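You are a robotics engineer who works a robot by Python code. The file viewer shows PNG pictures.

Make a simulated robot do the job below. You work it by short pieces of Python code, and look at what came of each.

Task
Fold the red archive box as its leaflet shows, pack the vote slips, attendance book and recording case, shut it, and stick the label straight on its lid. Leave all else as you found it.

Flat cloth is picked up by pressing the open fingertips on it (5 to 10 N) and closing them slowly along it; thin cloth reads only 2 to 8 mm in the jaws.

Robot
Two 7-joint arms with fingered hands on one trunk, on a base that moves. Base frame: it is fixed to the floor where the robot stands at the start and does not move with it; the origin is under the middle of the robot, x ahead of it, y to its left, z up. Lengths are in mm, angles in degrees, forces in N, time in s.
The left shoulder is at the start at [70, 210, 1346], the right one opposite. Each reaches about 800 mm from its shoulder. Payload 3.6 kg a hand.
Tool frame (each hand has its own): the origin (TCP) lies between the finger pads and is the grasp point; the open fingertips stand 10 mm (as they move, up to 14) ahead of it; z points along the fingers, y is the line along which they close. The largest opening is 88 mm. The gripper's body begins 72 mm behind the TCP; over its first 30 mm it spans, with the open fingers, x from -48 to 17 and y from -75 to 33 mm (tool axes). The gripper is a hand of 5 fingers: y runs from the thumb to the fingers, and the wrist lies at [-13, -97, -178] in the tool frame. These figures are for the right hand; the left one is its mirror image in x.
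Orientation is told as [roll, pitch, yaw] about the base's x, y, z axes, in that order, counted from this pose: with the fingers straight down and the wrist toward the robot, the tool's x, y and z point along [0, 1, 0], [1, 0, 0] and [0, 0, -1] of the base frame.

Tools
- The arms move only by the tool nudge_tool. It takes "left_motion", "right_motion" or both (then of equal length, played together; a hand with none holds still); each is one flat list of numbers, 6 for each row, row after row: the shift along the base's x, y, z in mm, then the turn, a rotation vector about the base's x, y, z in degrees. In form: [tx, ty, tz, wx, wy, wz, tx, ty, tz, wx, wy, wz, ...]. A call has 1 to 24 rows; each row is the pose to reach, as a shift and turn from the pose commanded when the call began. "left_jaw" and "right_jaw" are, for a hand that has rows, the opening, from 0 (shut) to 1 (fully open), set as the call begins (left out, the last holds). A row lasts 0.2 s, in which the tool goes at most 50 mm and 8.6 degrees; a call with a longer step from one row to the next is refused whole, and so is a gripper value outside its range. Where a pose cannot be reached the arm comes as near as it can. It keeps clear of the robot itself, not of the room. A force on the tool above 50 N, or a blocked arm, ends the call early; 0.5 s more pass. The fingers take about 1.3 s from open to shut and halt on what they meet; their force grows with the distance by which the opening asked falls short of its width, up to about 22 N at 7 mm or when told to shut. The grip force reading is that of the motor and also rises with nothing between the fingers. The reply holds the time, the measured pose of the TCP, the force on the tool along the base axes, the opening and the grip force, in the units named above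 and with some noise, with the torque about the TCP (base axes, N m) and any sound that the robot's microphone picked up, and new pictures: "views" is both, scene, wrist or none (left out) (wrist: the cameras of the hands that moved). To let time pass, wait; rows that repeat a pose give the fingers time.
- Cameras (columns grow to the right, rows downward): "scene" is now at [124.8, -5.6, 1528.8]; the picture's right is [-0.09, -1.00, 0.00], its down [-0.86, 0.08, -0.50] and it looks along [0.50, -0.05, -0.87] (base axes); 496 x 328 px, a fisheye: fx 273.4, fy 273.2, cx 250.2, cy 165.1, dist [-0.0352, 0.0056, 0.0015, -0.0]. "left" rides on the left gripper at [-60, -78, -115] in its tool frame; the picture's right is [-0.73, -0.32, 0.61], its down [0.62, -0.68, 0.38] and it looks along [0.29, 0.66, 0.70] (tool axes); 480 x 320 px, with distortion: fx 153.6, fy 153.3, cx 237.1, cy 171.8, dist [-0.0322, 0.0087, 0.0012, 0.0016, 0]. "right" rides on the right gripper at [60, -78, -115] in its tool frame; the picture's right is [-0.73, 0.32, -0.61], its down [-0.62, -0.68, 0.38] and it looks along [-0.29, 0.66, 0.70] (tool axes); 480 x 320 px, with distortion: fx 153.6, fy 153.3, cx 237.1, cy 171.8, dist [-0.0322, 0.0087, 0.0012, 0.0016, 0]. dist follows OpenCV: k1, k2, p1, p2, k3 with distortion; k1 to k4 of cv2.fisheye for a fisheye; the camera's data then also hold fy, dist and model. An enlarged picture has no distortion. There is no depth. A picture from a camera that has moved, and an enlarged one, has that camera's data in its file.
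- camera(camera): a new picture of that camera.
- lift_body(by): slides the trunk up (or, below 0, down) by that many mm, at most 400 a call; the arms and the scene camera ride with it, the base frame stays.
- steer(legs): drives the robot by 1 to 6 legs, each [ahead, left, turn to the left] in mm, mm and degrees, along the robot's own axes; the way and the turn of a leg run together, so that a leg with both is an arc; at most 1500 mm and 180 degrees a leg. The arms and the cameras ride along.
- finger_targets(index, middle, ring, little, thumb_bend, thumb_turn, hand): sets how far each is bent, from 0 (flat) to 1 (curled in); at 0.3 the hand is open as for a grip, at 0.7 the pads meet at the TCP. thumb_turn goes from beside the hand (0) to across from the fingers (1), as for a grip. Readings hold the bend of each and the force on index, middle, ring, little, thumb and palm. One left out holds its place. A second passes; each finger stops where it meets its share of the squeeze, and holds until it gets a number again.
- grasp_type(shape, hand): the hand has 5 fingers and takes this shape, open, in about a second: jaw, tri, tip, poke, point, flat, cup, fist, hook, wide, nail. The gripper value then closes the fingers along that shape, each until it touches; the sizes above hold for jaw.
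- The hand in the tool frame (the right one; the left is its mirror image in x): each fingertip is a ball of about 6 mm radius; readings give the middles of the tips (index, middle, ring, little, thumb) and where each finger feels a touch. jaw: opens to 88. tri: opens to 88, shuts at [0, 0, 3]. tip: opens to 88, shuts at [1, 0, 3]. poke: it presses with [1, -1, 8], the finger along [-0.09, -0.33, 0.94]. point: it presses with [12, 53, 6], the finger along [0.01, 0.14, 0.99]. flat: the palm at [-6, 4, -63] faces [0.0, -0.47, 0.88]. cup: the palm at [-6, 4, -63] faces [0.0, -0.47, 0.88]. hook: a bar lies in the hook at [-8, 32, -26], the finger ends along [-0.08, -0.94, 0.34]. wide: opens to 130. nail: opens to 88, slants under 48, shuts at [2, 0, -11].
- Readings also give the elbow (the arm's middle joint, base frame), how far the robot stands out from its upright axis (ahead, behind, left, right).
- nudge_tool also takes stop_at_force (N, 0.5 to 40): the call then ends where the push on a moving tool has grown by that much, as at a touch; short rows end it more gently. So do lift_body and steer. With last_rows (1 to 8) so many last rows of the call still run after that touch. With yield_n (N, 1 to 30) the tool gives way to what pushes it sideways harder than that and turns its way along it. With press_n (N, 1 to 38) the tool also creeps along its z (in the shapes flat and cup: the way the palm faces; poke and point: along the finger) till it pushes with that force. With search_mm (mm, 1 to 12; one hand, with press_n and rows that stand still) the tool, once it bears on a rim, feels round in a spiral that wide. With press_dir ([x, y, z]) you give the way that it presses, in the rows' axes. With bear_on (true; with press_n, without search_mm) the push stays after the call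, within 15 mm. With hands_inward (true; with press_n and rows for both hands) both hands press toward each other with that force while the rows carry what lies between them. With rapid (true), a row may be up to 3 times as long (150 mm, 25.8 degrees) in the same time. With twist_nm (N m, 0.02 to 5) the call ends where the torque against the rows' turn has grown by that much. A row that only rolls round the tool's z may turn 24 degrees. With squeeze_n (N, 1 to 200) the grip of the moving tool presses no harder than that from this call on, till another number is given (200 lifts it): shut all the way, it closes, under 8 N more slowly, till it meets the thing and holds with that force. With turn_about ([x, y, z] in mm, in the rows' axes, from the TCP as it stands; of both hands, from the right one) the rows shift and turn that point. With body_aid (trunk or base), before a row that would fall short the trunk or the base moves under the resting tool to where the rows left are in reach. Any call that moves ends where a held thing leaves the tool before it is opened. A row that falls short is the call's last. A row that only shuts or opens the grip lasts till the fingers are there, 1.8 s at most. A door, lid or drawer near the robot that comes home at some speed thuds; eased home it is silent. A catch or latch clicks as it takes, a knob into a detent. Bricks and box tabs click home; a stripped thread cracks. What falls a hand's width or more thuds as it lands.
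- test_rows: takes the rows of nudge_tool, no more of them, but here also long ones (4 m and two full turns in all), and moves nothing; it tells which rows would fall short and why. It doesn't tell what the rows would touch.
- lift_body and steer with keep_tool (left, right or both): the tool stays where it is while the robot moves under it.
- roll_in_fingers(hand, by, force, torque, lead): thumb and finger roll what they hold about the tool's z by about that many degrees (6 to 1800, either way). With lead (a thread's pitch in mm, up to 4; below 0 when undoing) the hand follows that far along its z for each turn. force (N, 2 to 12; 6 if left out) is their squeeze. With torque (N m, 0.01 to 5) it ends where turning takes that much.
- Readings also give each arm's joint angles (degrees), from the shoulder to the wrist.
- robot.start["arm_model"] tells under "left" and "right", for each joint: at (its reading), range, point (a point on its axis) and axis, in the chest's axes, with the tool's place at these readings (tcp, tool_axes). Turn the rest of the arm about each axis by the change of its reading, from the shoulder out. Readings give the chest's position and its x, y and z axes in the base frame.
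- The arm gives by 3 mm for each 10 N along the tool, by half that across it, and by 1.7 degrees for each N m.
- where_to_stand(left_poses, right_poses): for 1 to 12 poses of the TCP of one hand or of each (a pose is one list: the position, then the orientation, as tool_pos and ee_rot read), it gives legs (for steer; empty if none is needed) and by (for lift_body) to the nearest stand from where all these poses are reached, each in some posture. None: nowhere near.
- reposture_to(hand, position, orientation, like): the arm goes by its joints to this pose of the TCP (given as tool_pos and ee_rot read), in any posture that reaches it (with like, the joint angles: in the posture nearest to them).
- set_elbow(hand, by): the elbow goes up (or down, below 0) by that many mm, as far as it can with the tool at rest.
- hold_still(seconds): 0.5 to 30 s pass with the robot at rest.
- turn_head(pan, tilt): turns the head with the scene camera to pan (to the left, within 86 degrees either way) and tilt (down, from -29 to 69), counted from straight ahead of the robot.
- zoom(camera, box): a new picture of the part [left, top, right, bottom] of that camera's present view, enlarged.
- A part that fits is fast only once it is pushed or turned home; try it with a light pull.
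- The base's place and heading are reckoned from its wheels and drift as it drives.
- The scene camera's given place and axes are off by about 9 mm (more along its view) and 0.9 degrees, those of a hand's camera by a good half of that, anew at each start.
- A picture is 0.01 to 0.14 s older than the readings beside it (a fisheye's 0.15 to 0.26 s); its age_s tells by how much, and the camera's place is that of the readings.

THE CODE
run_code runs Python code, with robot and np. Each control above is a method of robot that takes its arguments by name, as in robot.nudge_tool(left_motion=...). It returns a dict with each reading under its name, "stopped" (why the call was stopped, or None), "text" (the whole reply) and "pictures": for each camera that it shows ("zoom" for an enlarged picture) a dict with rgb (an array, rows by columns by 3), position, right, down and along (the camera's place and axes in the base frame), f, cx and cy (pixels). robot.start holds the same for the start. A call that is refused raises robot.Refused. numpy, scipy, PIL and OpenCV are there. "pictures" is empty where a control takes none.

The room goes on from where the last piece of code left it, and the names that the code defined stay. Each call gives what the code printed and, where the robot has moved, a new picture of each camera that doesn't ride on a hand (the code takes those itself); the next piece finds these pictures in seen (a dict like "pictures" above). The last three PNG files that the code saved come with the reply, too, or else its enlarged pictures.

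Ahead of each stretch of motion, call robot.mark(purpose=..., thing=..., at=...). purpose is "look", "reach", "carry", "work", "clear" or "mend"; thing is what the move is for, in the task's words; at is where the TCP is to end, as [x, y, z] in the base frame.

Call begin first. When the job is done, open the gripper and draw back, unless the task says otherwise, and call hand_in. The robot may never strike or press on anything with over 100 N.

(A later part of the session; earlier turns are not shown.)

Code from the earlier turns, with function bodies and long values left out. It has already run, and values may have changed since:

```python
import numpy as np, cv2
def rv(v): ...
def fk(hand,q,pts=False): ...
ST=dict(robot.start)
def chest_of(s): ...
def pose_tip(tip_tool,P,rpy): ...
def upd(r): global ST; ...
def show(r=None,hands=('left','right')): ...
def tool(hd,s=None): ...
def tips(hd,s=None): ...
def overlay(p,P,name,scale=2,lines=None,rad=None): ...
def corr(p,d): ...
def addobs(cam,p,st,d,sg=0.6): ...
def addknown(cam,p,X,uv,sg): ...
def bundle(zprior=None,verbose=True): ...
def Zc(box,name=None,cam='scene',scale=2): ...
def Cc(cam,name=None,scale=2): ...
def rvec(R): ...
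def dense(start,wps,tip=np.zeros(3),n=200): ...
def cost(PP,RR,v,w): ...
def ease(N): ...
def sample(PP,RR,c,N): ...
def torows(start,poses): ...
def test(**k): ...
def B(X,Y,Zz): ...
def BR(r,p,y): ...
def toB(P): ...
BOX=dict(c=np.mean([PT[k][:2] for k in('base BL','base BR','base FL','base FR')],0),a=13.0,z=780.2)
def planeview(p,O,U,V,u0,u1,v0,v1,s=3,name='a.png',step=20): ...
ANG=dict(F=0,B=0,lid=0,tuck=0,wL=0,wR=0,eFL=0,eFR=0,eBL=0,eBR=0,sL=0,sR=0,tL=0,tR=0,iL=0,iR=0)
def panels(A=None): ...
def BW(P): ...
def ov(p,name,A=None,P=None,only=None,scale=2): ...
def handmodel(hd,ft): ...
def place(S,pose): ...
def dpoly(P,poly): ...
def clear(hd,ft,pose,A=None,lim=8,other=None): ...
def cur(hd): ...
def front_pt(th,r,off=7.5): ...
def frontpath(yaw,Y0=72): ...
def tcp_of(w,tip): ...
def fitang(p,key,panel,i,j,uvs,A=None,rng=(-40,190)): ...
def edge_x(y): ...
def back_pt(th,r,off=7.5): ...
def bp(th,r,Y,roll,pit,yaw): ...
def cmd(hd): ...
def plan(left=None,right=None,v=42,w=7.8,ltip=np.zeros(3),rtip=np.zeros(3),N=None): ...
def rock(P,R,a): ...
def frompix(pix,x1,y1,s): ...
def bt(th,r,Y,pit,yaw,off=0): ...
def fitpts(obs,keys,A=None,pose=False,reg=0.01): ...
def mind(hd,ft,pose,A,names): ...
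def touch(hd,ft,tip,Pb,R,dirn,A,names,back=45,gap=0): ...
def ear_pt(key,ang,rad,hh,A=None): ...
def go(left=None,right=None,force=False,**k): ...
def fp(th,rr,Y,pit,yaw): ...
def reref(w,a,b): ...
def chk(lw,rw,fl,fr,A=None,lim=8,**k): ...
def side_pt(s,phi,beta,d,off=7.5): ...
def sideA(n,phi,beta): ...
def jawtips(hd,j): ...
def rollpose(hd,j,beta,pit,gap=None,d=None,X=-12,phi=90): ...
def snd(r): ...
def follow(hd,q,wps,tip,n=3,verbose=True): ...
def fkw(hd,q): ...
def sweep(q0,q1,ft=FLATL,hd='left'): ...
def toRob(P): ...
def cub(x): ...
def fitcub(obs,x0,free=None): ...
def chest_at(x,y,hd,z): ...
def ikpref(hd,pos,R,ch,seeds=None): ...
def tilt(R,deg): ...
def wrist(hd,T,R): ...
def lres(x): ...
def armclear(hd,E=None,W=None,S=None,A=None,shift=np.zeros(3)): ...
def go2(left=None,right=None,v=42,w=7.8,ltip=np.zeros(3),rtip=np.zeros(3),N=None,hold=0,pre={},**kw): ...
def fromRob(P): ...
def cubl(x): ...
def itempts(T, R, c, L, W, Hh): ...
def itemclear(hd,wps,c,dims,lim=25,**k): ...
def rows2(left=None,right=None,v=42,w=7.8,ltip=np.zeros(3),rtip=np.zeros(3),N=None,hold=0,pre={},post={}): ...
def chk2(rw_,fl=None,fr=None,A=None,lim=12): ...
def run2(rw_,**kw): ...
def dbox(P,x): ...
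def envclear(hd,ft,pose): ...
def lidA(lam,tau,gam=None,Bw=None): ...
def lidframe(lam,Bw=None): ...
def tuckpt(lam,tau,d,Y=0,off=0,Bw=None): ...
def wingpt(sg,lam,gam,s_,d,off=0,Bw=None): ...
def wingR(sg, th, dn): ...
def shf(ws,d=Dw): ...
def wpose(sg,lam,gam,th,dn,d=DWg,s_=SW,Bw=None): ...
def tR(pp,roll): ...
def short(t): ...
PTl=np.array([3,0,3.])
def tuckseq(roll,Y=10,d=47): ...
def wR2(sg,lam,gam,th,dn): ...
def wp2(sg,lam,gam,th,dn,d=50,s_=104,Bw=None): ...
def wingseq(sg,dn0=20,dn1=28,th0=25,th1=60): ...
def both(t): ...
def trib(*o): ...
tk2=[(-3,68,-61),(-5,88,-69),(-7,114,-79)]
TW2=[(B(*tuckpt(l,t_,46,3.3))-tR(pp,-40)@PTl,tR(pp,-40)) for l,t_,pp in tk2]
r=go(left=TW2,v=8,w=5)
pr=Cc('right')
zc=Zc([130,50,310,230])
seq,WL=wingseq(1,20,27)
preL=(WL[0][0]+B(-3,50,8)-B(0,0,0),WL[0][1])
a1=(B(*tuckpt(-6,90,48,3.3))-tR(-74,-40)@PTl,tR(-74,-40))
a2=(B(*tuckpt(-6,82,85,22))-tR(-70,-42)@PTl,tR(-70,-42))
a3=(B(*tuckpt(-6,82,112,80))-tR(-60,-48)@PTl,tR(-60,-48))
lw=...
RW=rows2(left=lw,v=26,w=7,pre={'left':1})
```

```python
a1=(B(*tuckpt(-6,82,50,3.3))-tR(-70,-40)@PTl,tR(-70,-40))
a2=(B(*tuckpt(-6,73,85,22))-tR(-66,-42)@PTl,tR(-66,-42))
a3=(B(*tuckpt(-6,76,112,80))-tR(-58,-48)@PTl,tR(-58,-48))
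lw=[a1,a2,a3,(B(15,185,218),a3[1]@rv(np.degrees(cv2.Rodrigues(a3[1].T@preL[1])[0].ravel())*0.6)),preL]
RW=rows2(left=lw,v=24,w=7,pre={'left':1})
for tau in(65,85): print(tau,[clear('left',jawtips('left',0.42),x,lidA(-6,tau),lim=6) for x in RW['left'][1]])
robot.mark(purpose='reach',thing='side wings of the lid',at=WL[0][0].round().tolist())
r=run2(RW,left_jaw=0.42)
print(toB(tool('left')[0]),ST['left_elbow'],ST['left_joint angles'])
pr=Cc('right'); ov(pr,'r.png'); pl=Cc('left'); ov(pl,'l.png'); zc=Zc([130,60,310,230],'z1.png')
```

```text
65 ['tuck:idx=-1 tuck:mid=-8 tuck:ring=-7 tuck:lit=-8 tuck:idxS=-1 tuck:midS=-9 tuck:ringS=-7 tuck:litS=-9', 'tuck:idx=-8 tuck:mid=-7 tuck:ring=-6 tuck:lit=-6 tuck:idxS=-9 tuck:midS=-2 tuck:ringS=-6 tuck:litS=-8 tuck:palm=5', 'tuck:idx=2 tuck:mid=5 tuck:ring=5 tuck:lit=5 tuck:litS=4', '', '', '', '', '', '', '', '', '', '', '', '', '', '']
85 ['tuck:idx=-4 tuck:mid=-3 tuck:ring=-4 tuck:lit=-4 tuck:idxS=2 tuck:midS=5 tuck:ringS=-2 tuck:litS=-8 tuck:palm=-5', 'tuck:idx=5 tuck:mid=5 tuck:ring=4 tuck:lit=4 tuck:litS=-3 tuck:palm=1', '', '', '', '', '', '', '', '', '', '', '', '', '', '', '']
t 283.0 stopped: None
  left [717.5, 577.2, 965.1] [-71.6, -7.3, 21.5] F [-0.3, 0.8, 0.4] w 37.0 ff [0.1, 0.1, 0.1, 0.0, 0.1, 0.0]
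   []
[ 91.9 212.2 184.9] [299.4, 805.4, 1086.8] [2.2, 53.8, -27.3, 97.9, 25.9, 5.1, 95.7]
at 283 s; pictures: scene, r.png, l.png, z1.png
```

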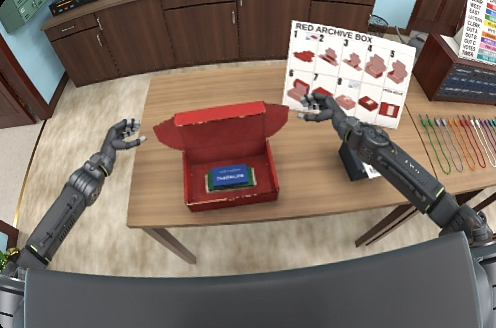

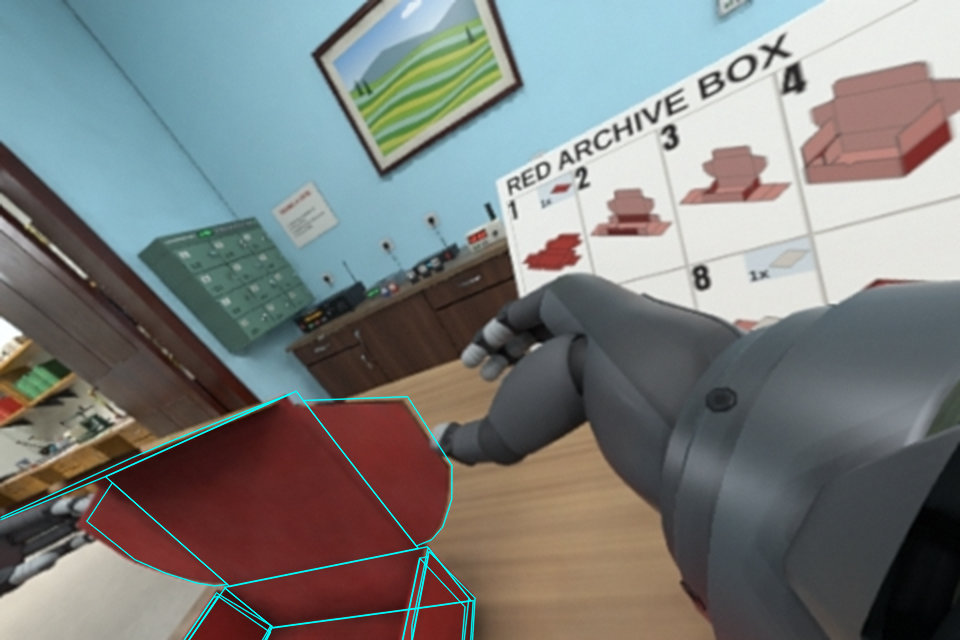

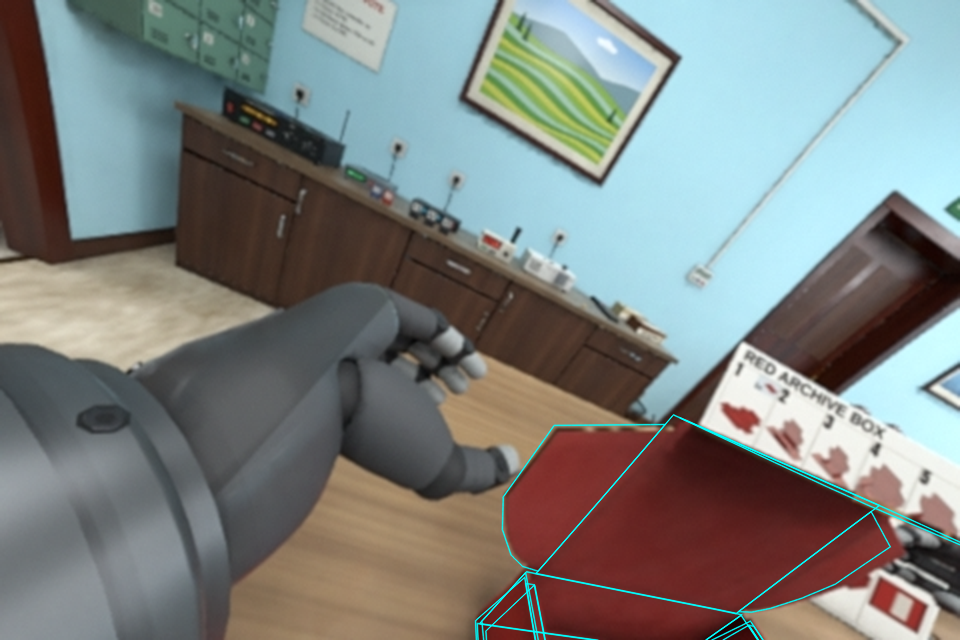

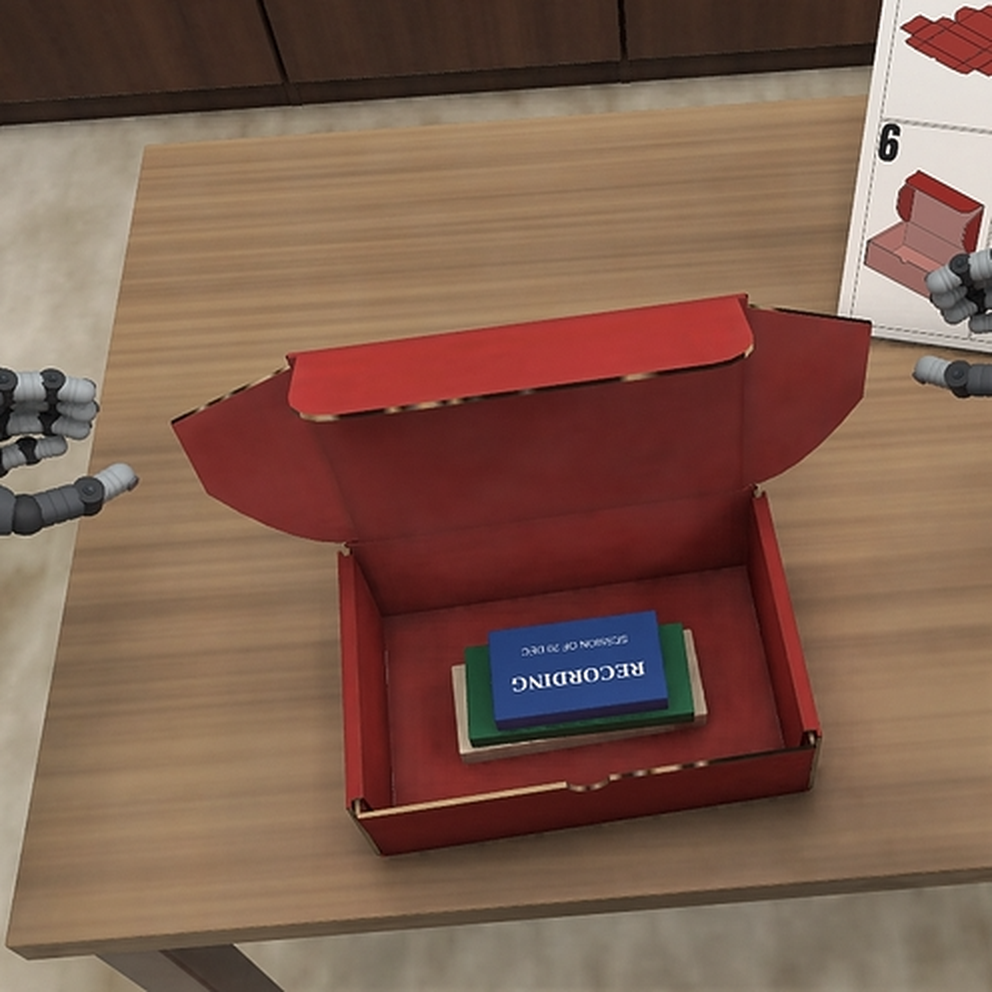

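```python
obs=[(zc,(171,423),'wL',5),(zc,(871,322),'wR',5),(zc,(286,355),'lid',2),(zc,(746,294),'lid',1),(zc,(400,411),'tuck',3,4),(zc,(640,377),'tuck',3,4),(zc,(450,801),'F',1,2),(zc,(750,757),'F',1,2),(zc,(384,854),'F',3),(zc,(809,787),'F',0),(zc,(347,808),'sL',3),(zc,(339,554),'sL',2),(zc,(820,733),'sR',3),(zc,(766,494),'sR',2),(zc,(500,522),'B',1,2)]
f=fitpts(obs,['F','B','lid','tuck','wL','wR'],pose=True)
zl=Zc([230,185,460,320],'z2.png','left'); zr=Zc([20,175,250,320],'z3.png','right'); ov(zl,'z2.png',f); ov(zr,'z3.png',f); ov(zc,'z1.png',f)
```

```text
{'F': 85.1, 'B': 84.0, 'lid': 2.1, 'tuck': 72.3, 'wL': 4.3, 'wR': 0.9} res [ 1.6 -0.1 -1.2  0.4  1.6  0.1 -0.8  0.2 -0.2  0.2  0.7 -0.7  2.   0.  -3.3  0.9  1.7  0.3  0.2 -0.9 -0.2  1.5 -1.7 -1.3  0.1] {'c': array([628.8, 365.9]), 'a': np.float64(0.001137969618659973), 'z': 780.2}
at 283 s; pictures: z2.png, z3.png, z1.png
```

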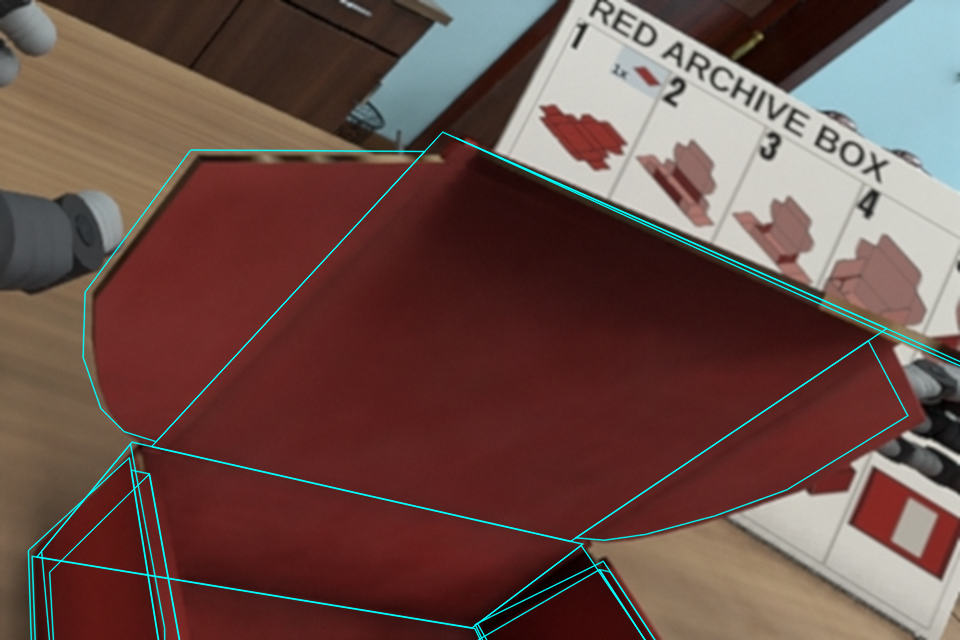

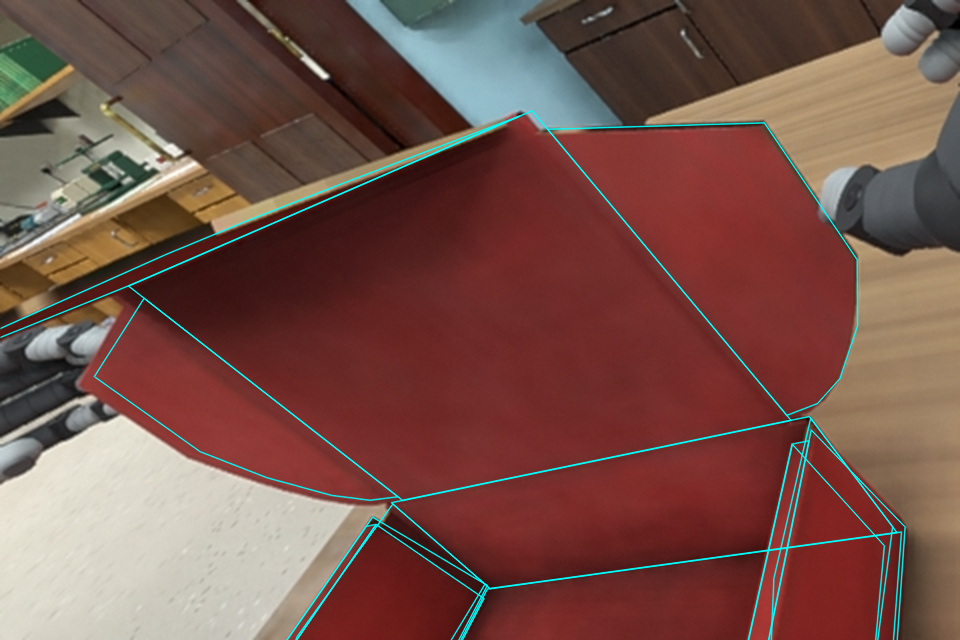

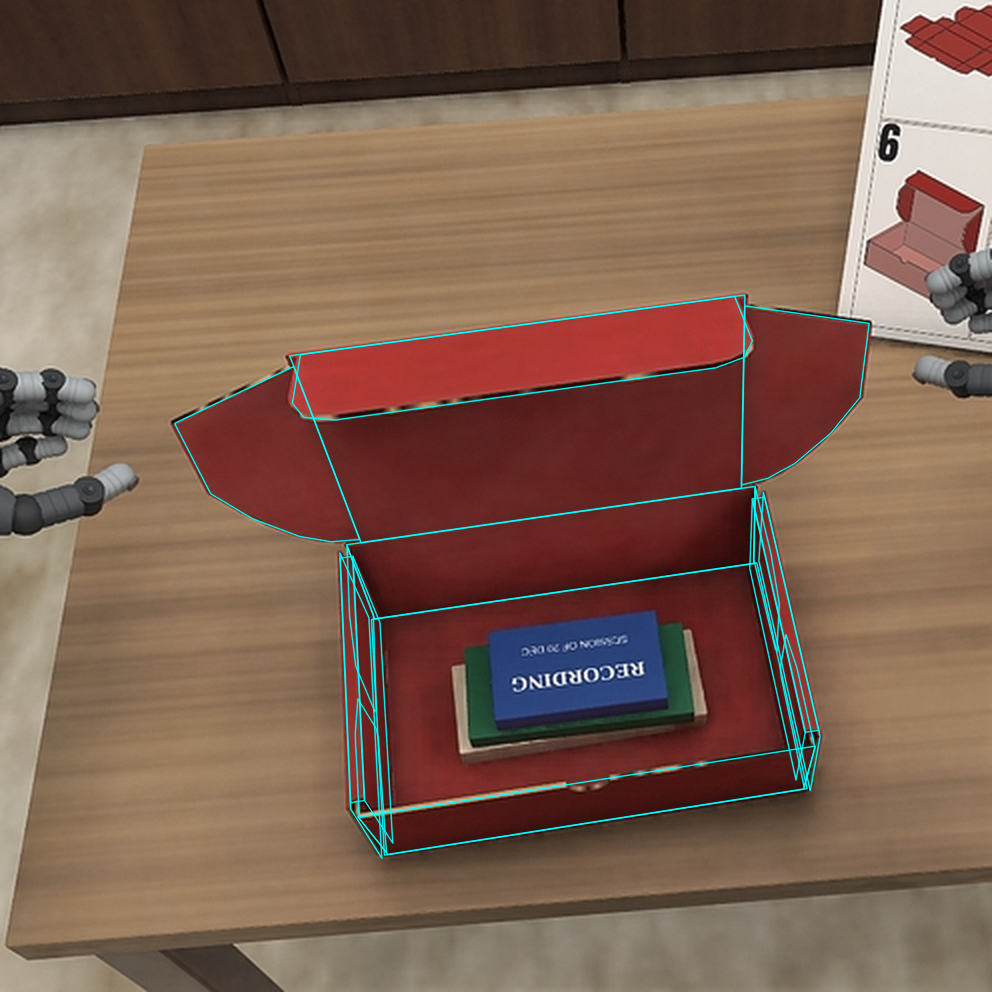

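```python
ANG.update(f); BOX.update(c=np.array([628.3,365.4]),a=0.1); lam0=ANG['B']+ANG['lid']-90
fold=[(lam0,None,25,20),(lam0,25,42,20),(lam0,50,55,20),(lam0,75,62,20),(lam0,99,66,20)]
low=[(10,98,66,22,87),(24,98,66,24,89),(39,95,64,27,90)]
def wsq(sg):
    F_=[wp2(sg,l,g if g is not None else ANG['wL' if sg>0 else 'wR'],th,dn,d=49,s_=104) for l,g,th,dn in fold]
    return F_,[wp2(sg,l,g,th,dn,d=49,s_=104,Bw=b) for l,g,th,dn,b in low]
FL_,LL_=wsq(1); FR_,LR_=wsq(-1)
for x,a,c in zip(fold+low,FL_+LL_,FR_+LR_):
    A=lidA(x[0],72,x[1] or 3,x[4] if len(x)>4 else None)
    print(x,toB(a[0]).round(),clear('left',jawtips('left',0.03),a,A,lim=12,other=place(handmodel('right',jawtips('right',0.03)),c)))
def mid(a,b): return ((a[0]+b[0])/2,a[1]@rv(np.degrees(cv2.Rodrigues(a[1].T@b[1])[0].ravel())/2))
def dbl(W): return [y for a,b in zip(W,W[1:]) for y in(a,mid(a,b))]+[W[-1]]
print(both(robot.test_rows(left_motion=torows(cmd('left'),dbl(FL_+LL_)),right_motion=torows(cmd('right'),dbl(FR_+LR_)))['text']))
print('L'); o=follow('left',np.array(ST['left_joint angles']),FL_+LL_,np.zeros(3))
print('R'); o=follow('right',np.array(ST['right_joint angles']),FR_+LR_,np.zeros(3))
```

```text
(-3.9000000000000057, None, 25, 20) [ 85. 159. 178.] wL:idx=-3 wL:mid=-1 wL:ring=-2 wL:lit=6 wL:thb=0 wL:idxS=1 wL:midS=8 wL:ringS=10 other:thb-thb=295
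(-3.9000000000000057, 25, 42, 20) [ 67. 155. 179.] wL:idx=-1 wL:mid=1 wL:ring=0 wL:lit=6 wL:thb=-1 wL:idxS=3 wL:midS=10 wL:ringS=11 other:thb-thb=282
(-3.9000000000000057, 50, 55, 20) [ 50. 141. 180.] wL:idx=-1 wL:mid=1 wL:ring=1 wL:lit=5 wL:thb=-1 wL:idxS=6 wL:thbS=12 other:cam-cam=214
(-3.9000000000000057, 75, 62, 20) [ 40. 122. 181.] wL:idx=-1 wL:mid=0 wL:ring=1 wL:lit=6 wL:thb=-1 wL:idxS=9 wL:thbS=7 other:wrist-wrist=153
(-3.9000000000000057, 99, 66, 20) [ 39. 102. 181.] wL:idx=-2 wL:mid=-1 wL:ring=0 wL:lit=6 wL:thb=-2 wL:idxS=10 wL:thbS=3 other:wrist-wrist=87
(10, 98, 66, 22, 87) [ 10. 102. 168.] wL:idx=-2 wL:mid=-1 wL:ring=1 wL:lit=11 wL:thb=-2 wL:idxS=10 wL:thbS=1 other:wrist-wrist=95
(24, 98, 66, 24, 89) [-13. 102. 150.] wL:idx=-2 wL:mid=0 wL:ring=2 wL:thb=-2 wL:idxS=9 wL:thbS=0 other:wrist-wrist=101
(39, 95, 64, 27, 90) [-31. 105. 125.] tuck:thbS=2 wL:idx=-2 wL:mid=0 wL:ring=3 wL:thb=-2 wL:idxS=9 wL:thbS=2 other:wrist-wrist=121
ok
L
   [  3.1  53.8 -28.1  97.   26.    5.4  96.1] 0.0 0.0 [ 302.4  804.4 1090.2]
   [ -0.1  42.4 -22.8 101.7  20.5  -4.7  91.4] 0.0 0.0 [ 290.2  764.2 1046.5]
   [ -8.3  28.2 -11.  108.   10.5 -14.6  88.9] 0.0 0.0 [ 248.9  708.2 1006.4]
   [-12.9  13.7  -4.6 113.   -0.5 -21.1  87.3] 0.0 0.0 [217.1 640.8 983.2]
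   [-15.7  -1.1  -1.3 116.7 -11.7 -25.5  86.4] 0.0 0.0 [195.3 565.2 977.5]
   [-17.8 -14.9  -0.2 118.7 -22.9 -27.1  88.3] 0.0 0.0 [182.9 493.3 989.4]
   [-18.5 -21.   -4.2 117.5 -40.5 -29.5 105.7] 0.0 0.0 [ 180.5  460.3 1000.5]
   [-24.3 -18.5  -8.4 120.  -46.  -32.1 115.7] 0.0 0.0 [ 151.2  472.9 1004.9]
   [-30.2 -13.3  -9.3 119.8 -43.2 -31.3 117.4] 0.0 0.0 [ 121.3  500.8 1009.2]
R
   [ 15.6  45.6 -38.   92.5 -34.3   5.2 152. ] 0.0 0.0 [ 292.6  -63.6 1067.4]
   [ 17.1  41.6 -43.7  95.9 -35.7  -5.7 151.2] 0.0 0.0 [ 302.2  -46.1 1054.5]
   [ 13.   40.4 -43.2 102.8 -35.6 -20.2 149.9] 0.0 0.0 [ 286.9  -40.  1044.7]
   [  8.8  37.2 -42.3 108.4 -37.1 -33.6 148.3] 0.0 0.0 [ 272.2  -25.4 1030.4]
   [  5.9  31.7 -42.1 111.9 -39.3 -46.2 146.8] 0.0 0.0 [ 262.7    0.5 1012.8]
   [  4.4  25.4 -43.1 113.7 -42.  -56.9 147.5] 0.0 0.0 [258.5  31.8 997.2]
   [  4.3  18.1 -44.5 112.1 -45.4 -64.1 151.5] 0.0 0.0 [261.2  69.7 984.8]
   [  0.3  19.  -46.5 115.1 -46.7 -67.1 154.7] 0.0 0.0 [239.3  67.1 983.5]
   [ -2.5  24.8 -50.6 115.6 -45.  -66.6 158.7] 0.0 0.0 [221.9  40.  991.8]
at 283 s; pictures: scene
```

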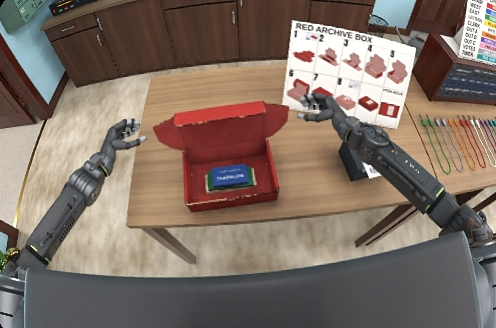

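```python
robot.mark(purpose='reach',thing='side wings of the lid',at=FL_[0][0].round().tolist())
r=go(left=[FL_[0]],right=[FR_[0]],v=22)
print(toB(tool('left')[0]),toB(tool('right')[0]))
robot.mark(purpose='work',thing='side wings of the lid',at=FL_[-1][0].round().tolist())
r=upd(robot.nudge_tool(left_motion=[0]*6,right_motion=[0]*6,left_jaw=0.0,right_jaw=0.0,squeeze_n=10)); show(r); print(snd(r),r.get('left_touch'),r.get('right_touch'),r['left_torque'],r['right_torque'])
pr=Cc('right'); ov(pr,'r.png'); pl=Cc('left'); ov(pl,'l.png'); zc=Zc([130,60,310,230]); ov(zc,'o.png')
```

```text
t 284.4 stopped: None
  left [709.9, 522.2, 958.2] [-71.4, -6.9, 22.4] F [-0.4, -0.2, -1.2] w 37.0 ff [0.0, 0.1, 0.1, 0.1, 0.0, 0.0]
  right [714.1, 204.5, 957.8] [71.6, -7.9, -22.3] F [-0.4, 0.4, 0.4] w 35.8 ff [0.1, 0.0, 0.0, 0.0, 0.0, 0.0]
   left joints allow a turn about the tool's z of: [100.0, -180.0] | right joints allow a turn about the tool's z of: [170.0, -90.0]
[ 81.9 156.7 178. ] [  85.5 -161.   177.6]
t 286.7 stopped: None
  left [710.3, 522.4, 958.4] [-71.3, -6.9, 22.4] F [0.2, -0.1, 0.1] w 0.5 ff [3.9, 1.9, 2.0, 0.0, 8.0, 0.0]
  right [714.2, 205.0, 957.8] [71.6, -7.7, -22.1] F [0.1, 2.0, 0.0] w 0.2 ff [7.4, 0.6, 1.6, 0.0, 10.2, 0.0]
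[] [[-4.4, 1.1, 2.9], [7.9, -0.9, 2.0], [22.9, -2.3, -0.1], None, [-0.3, -2.7, 3.0]] [[6.4, -0.2, 1.4], [-8.5, -1.3, 0.0], [-22.4, -2.3, -0.7], None, [-0.1, -3.5, 4.3]] [0.06, -0.01, 0.0] [0.0, 0.06, 0.09]
at 287 s; pictures: scene, r.png, l.png, o.png
```

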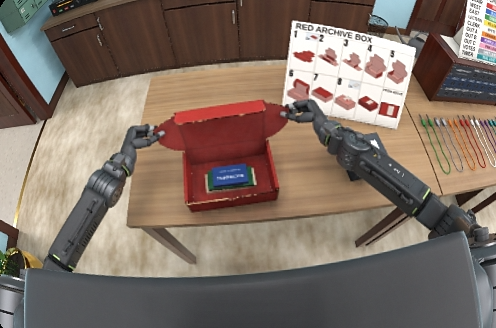

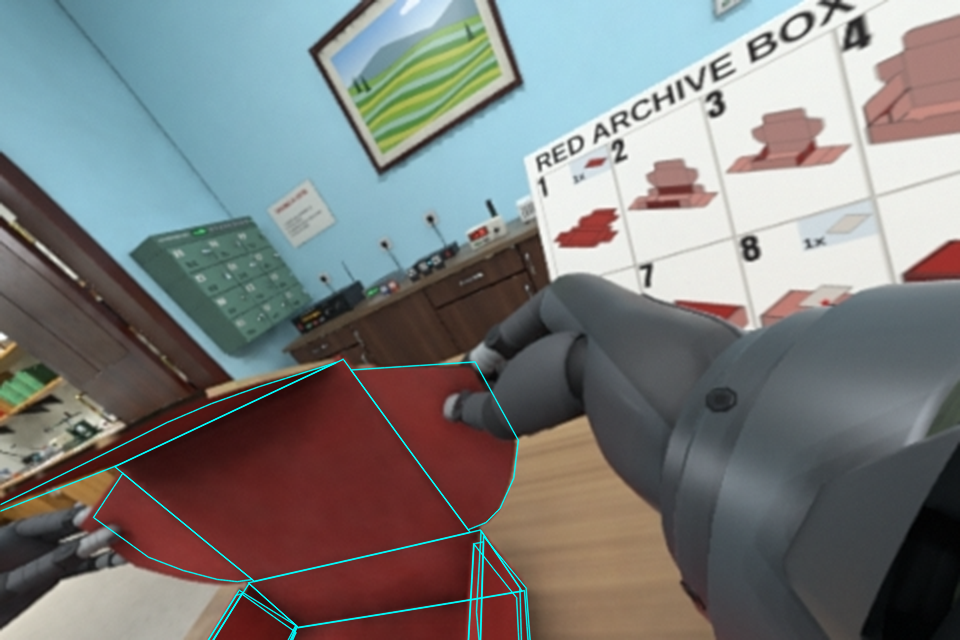

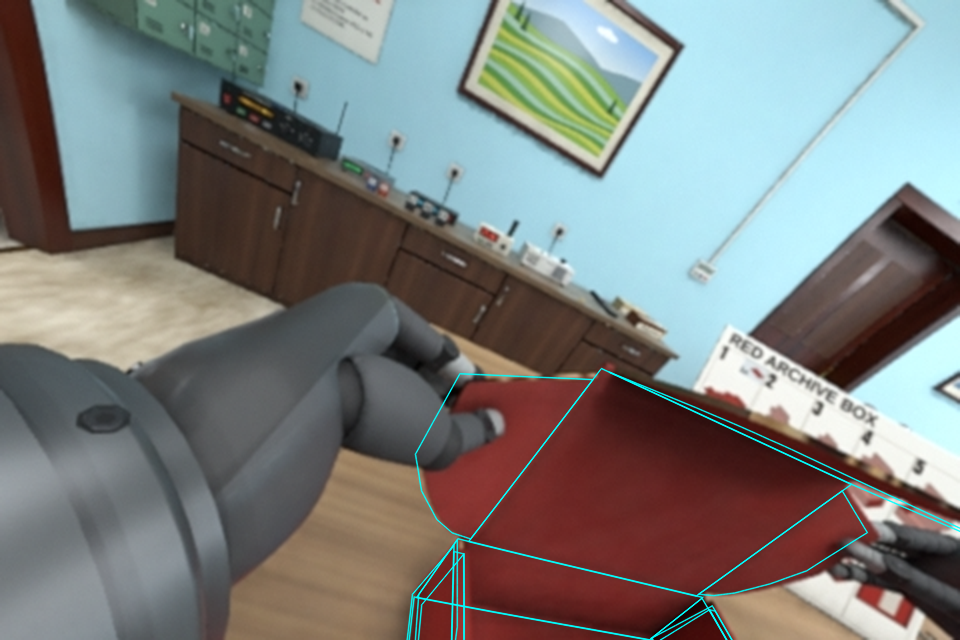

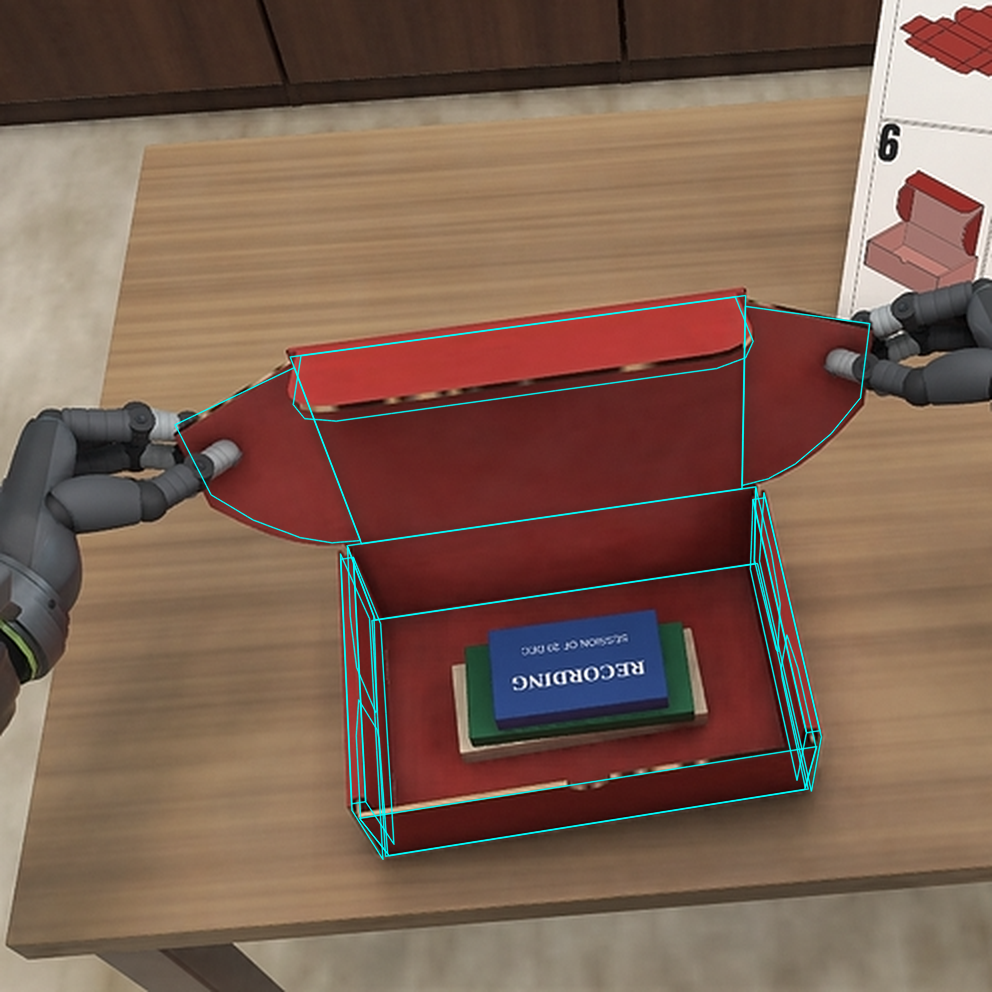

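```python
DL,DR=47.3,50.3
def wq(sg,rows): return [wp2(sg,x[0],x[1],x[2],x[3],d=DL if sg>0 else DR,s_=104,Bw=x[4] if len(x)>4 else None) for x in rows]
f1=[(-4,14,38,20),(-4,30,50,20),(-4,52,58,20)]
r=go(left=wq(1,f1),right=wq(-1,f1),v=6,w=4.5)
print(toB(tool('left')[0]),toB(tool('right')[0]),r['left_torque'],r['right_torque'],ST['left_joint angles'],ST['right_joint angles'],ST['left_elbow'])
A=lidA(-4,72,52); pr=Cc('right'); ov(pr,'r.png',A); pl=Cc('left'); ov(pl,'l.png',A); zc=Zc([130,60,310,230]); ov(zc,'o.png',A)
```

```text
t 289.4 stopped: None
  left [676.5, 505.5, 960.0] [-70.0, -2.1, 57.2] F [-0.3, 2.8, 0.7] w 0.1 ff [3.6, 2.3, 4.7, 0.0, 9.3, 0.0]
  right [675.6, 223.7, 962.4] [69.7, -2.0, -57.1] F [0.5, -2.9, -1.1] w 0.2 ff [6.0, 1.2, 3.0, 0.0, 8.0, 0.0]
   left joints allow a turn about the tool's z of: [290.0, 0.0] | right joints allow a turn about the tool's z of: [60.0, -230.0]
[ 48.4 140.  179.8] [  47.1 -141.8  182.2] [0.1, 0.0, -0.04] [-0.06, 0.0, 0.02] [-17.0, -9.1, -1.1, 117.5, -24.8, -25.7, 91.7] [0.7, 23.9, -37.1, 113.0, -43.6, -50.0, 141.6] [187.9, 525.2, 983.2]
at 289 s; pictures: scene, r.png, l.png, o.png
```

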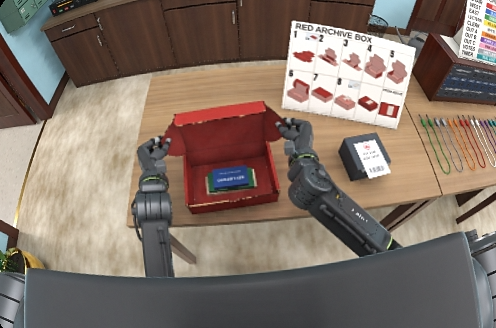

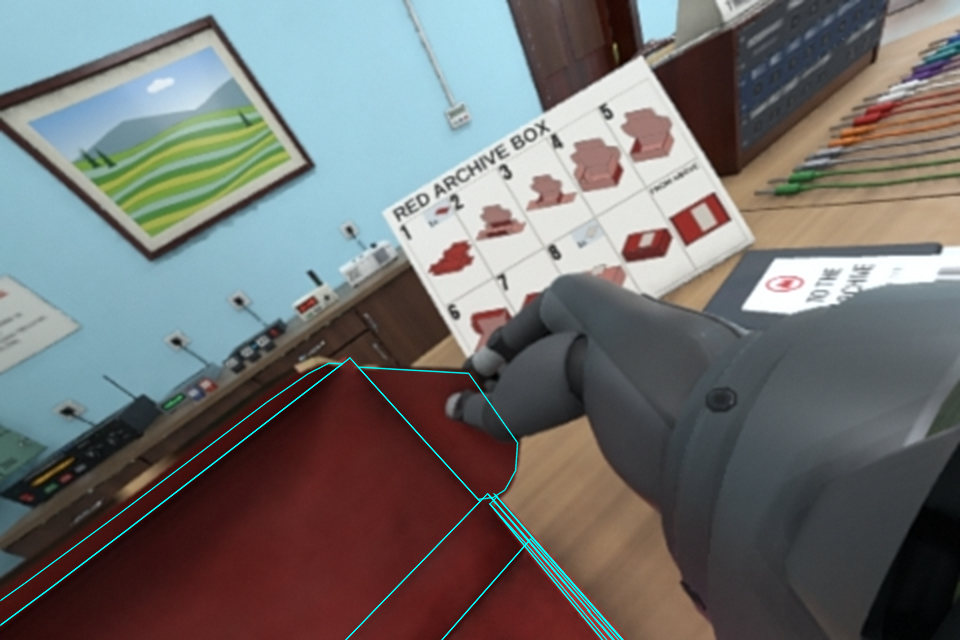

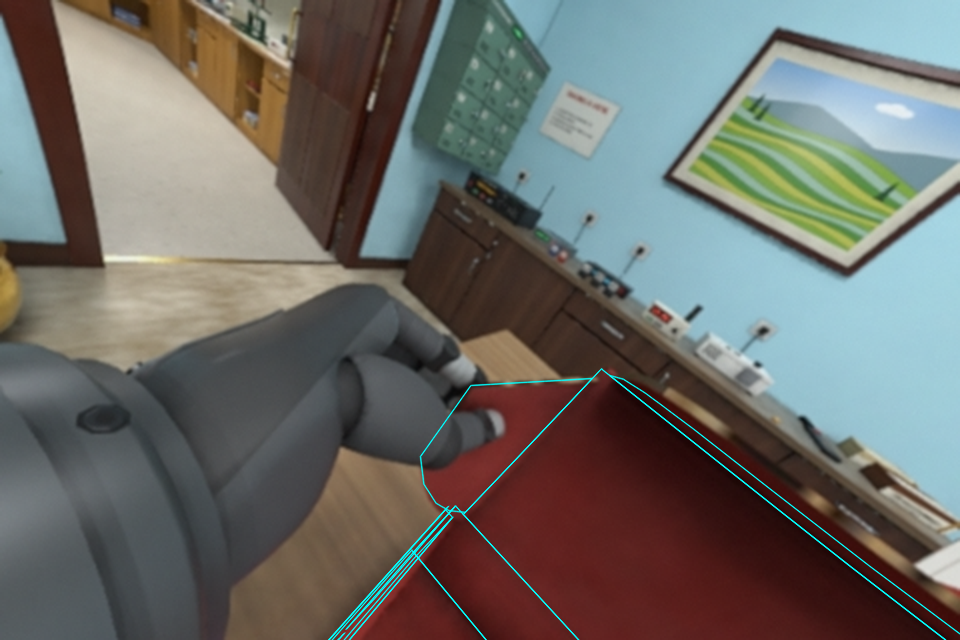

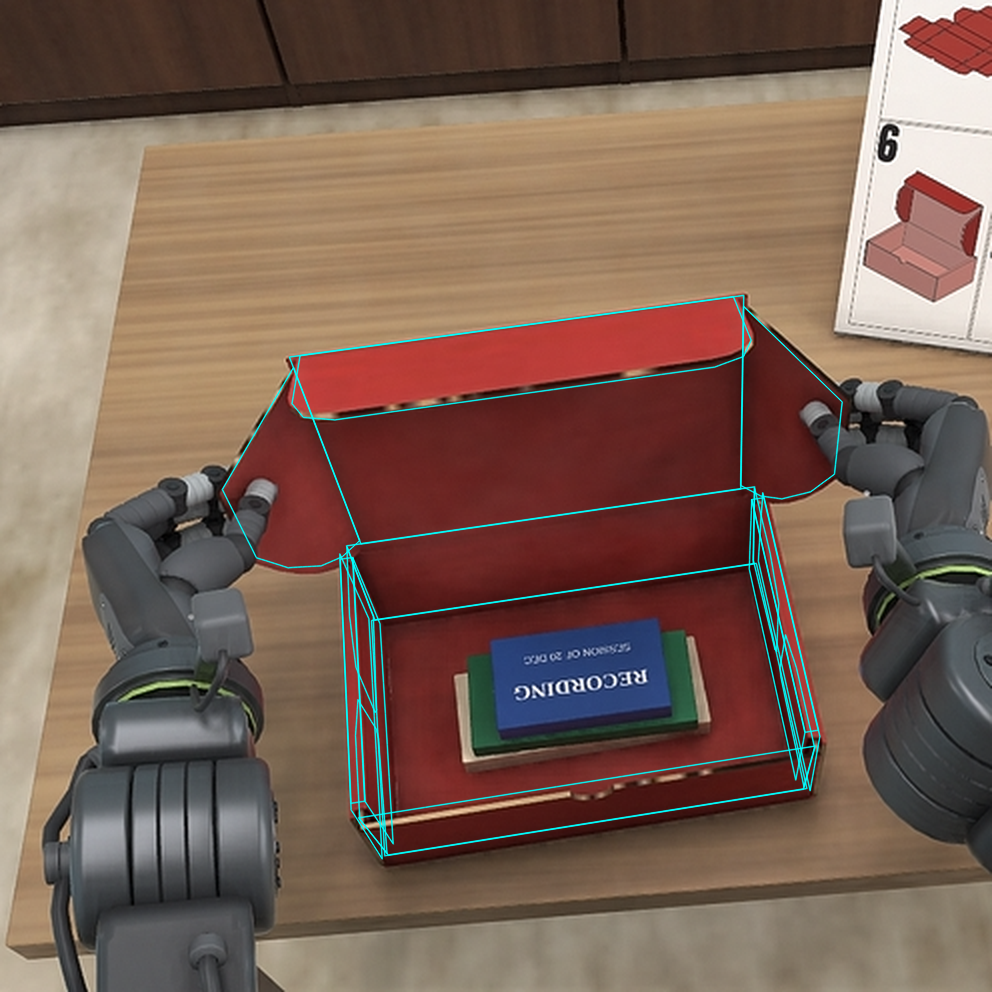

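```python
obs=[(zc,(288,358),'lid',2),(zc,(745,294),'lid',1),(zc,(450,812),'F',1,2),(zc,(750,767),'F',1,2),(zc,(388,865),'F',3),(zc,(812,797),'F',0),(zc,(351,818),'sL',3),(zc,(823,742),'sR',3),(zc,(222,491),'wL',5),(zc,(846,401),'wR',5)]
f=fitpts(obs,['lid','wL','wR'],A=lidA(-5,72,52),pose=True); lamn=ANG['B']+f['lid']-90
f2=[(lamn+1,76,62,20),(lamn+2,100,65,20)]
low=[(10,99,65,20,87),(24,98,65,21,89),(39,95,63,22,90)]
print(both(robot.test_rows(left_motion=torows(cmd('left'),dbl(wq(1,f2+low))),right_motion=torows(cmd('right'),dbl(wq(-1,f2+low))))['text']))
r=go(left=wq(1,f2),right=wq(-1,f2),v=8,w=4.5)
print(toB(tool('left')[0]),toB(tool('right')[0]),r['left_torque'],r['right_torque'],ST['left_joint angles'],ST['right_joint angles'],ST['left_elbow'])
A=lidA(lamn+2,72,100); pr=Cc('right'); ov(pr,'r.png',A); pl=Cc('left'); ov(pl,'l.png',A); zc=Zc([165,100,295,225]); ov(zc,'o.png',A)
```

```text
{'lid': 0.2, 'wL': 51.9, 'wR': 51.0} res [ 1.1  0.2 -0.3  0.9  0.6 -1.   1.3 -0.6 -3.1 -0.3  1.1  0.7  0.1  1.1  0.1 -0.3 -0.4 -0.5] {'c': array([623.1, 364.6]), 'a': np.float64(0.2569115362792523), 'z': 780.2}
ok
t 291.9 stopped: None
  left [661.8, 469.8, 961.0] [-73.3, 10.7, 67.5] F [-1.0, 9.6, 1.9] w 0.3 ff [5.2, 12.2, 8.1, 0.0, 15.7, 0.0]
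  right [660.0, 262.2, 962.6] [73.3, 10.5, -67.2] F [-0.3, -9.2, -0.2] w 0.0 ff [12.5, 7.0, 3.9, 0.0, 13.8, 0.0]
   left joints allow a turn about the tool's z of: [320.0, -60.0] | right joints allow a turn about the tool's z of: [60.0, -330.0]
[ 39.2 105.  180.8] [  36.5 -102.6  182.4] [0.49, 0.09, 0.29] [-0.28, 0.0, -0.3] [-11.3, 8.5, -25.7, 117.9, -50.8, -55.3, 144.5] [-2.4, 11.3, -37.5, 113.0, -48.8, -59.1, 147.7] [217.7, 603.9, 975.7]
at 292 s; pictures: scene, r.png, l.png, o.png
```

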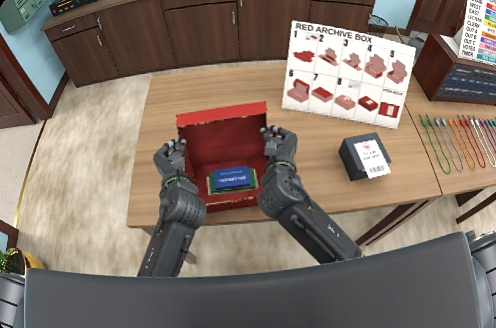

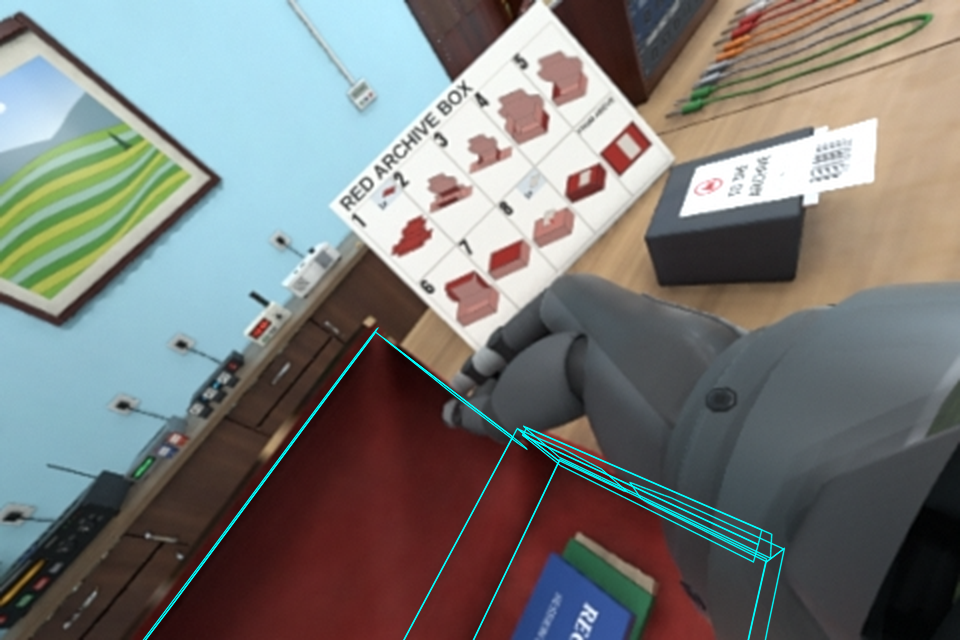

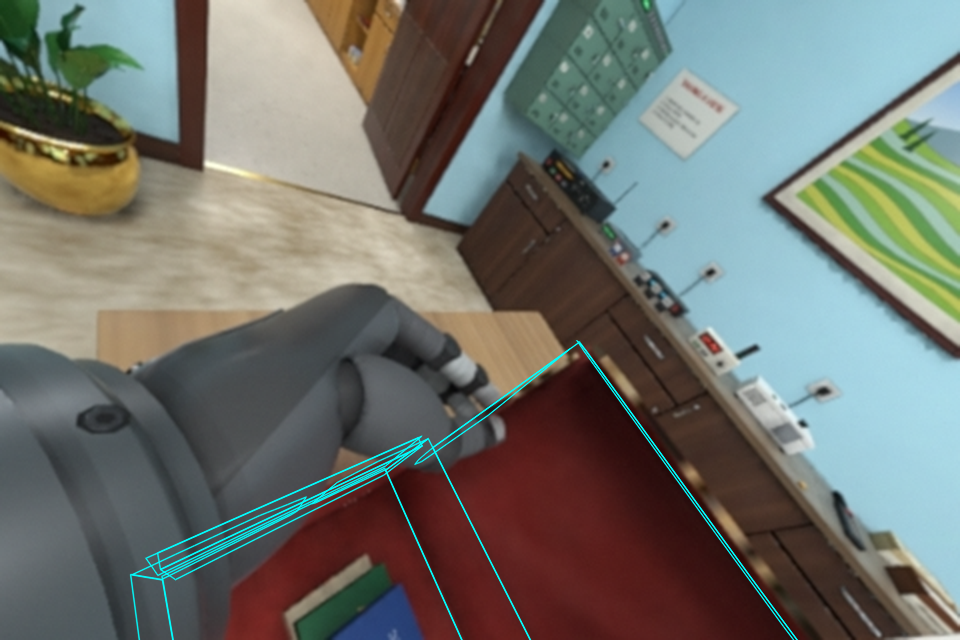

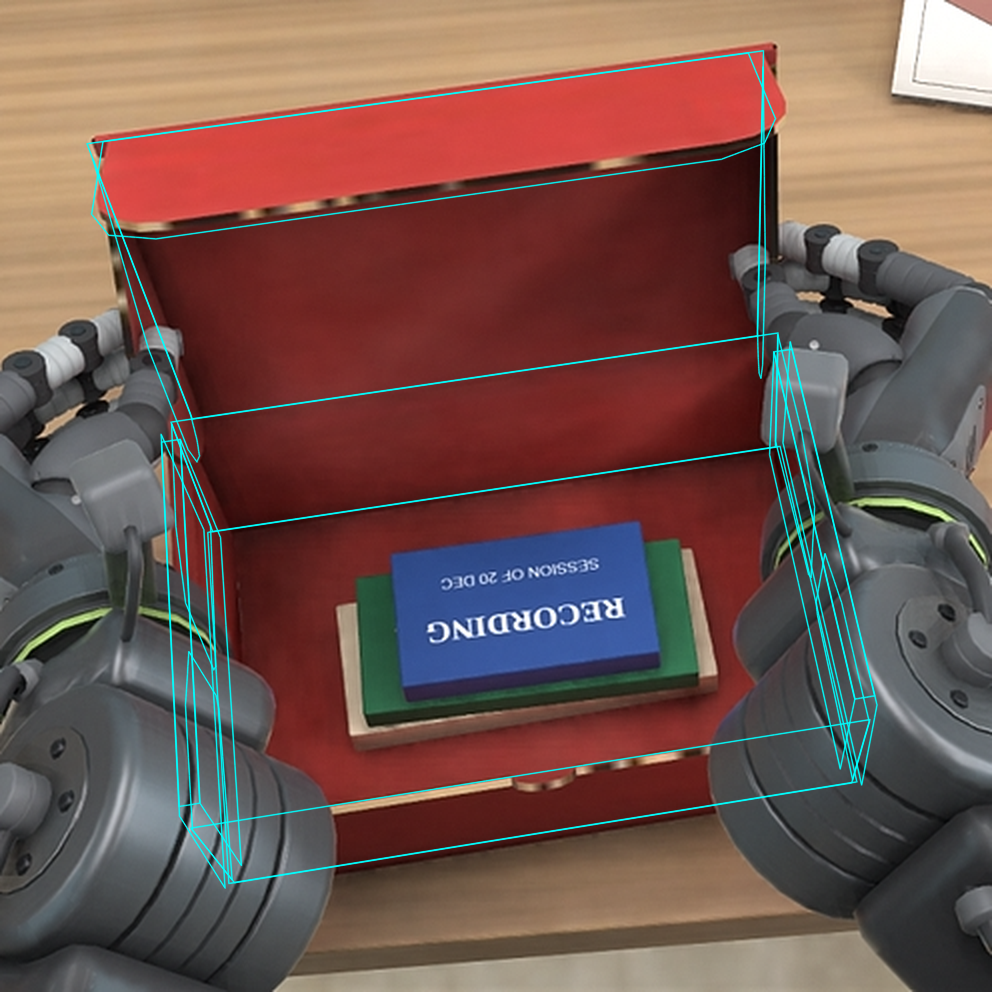

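```python
z1=Zc([168,125,208,185],'z1.png'); z2=Zc([250,105,290,165],'z2.png')
print(toB(tips('left')).round(1),toB(tips('right')).round(1))
for hd in('left','right'):
    T,R=tool(hd); print(hd,[toB(T+R@np.array(x)).round(1) for x in r[hd+'_touch'] if x is not None])
```

```text
[[ 44.8 108.2 184.7]
 [ 41.3 109.2 171. ]
 [ 32.3 107.6 157.4]
 [ 18.4 107.4 149.7]
 [ 38.4  96.  181.3]] [[  43.  -104.8  184.2]
 [  36.6 -106.7  171.2]
 [  30.4 -105.2  159. ]
 [  16.  -105.3  151.1]
 [  35.7  -91.5  183.7]]
left [array([ 46. , 103.4, 183.7]), array([ 44.2, 104.7, 165.7]), array([ 36.7, 103.1, 154.4]), array([ 24.6, 100.3, 186.7])]
right [array([  43.8, -102.3,  184.6]), array([  40.7, -102.5,  167.8]), array([  34.1, -100.8,  156.2]), array([ 25.5, -96.3, 187.1])]
at 292 s; pictures: z1.png, z2.png
```

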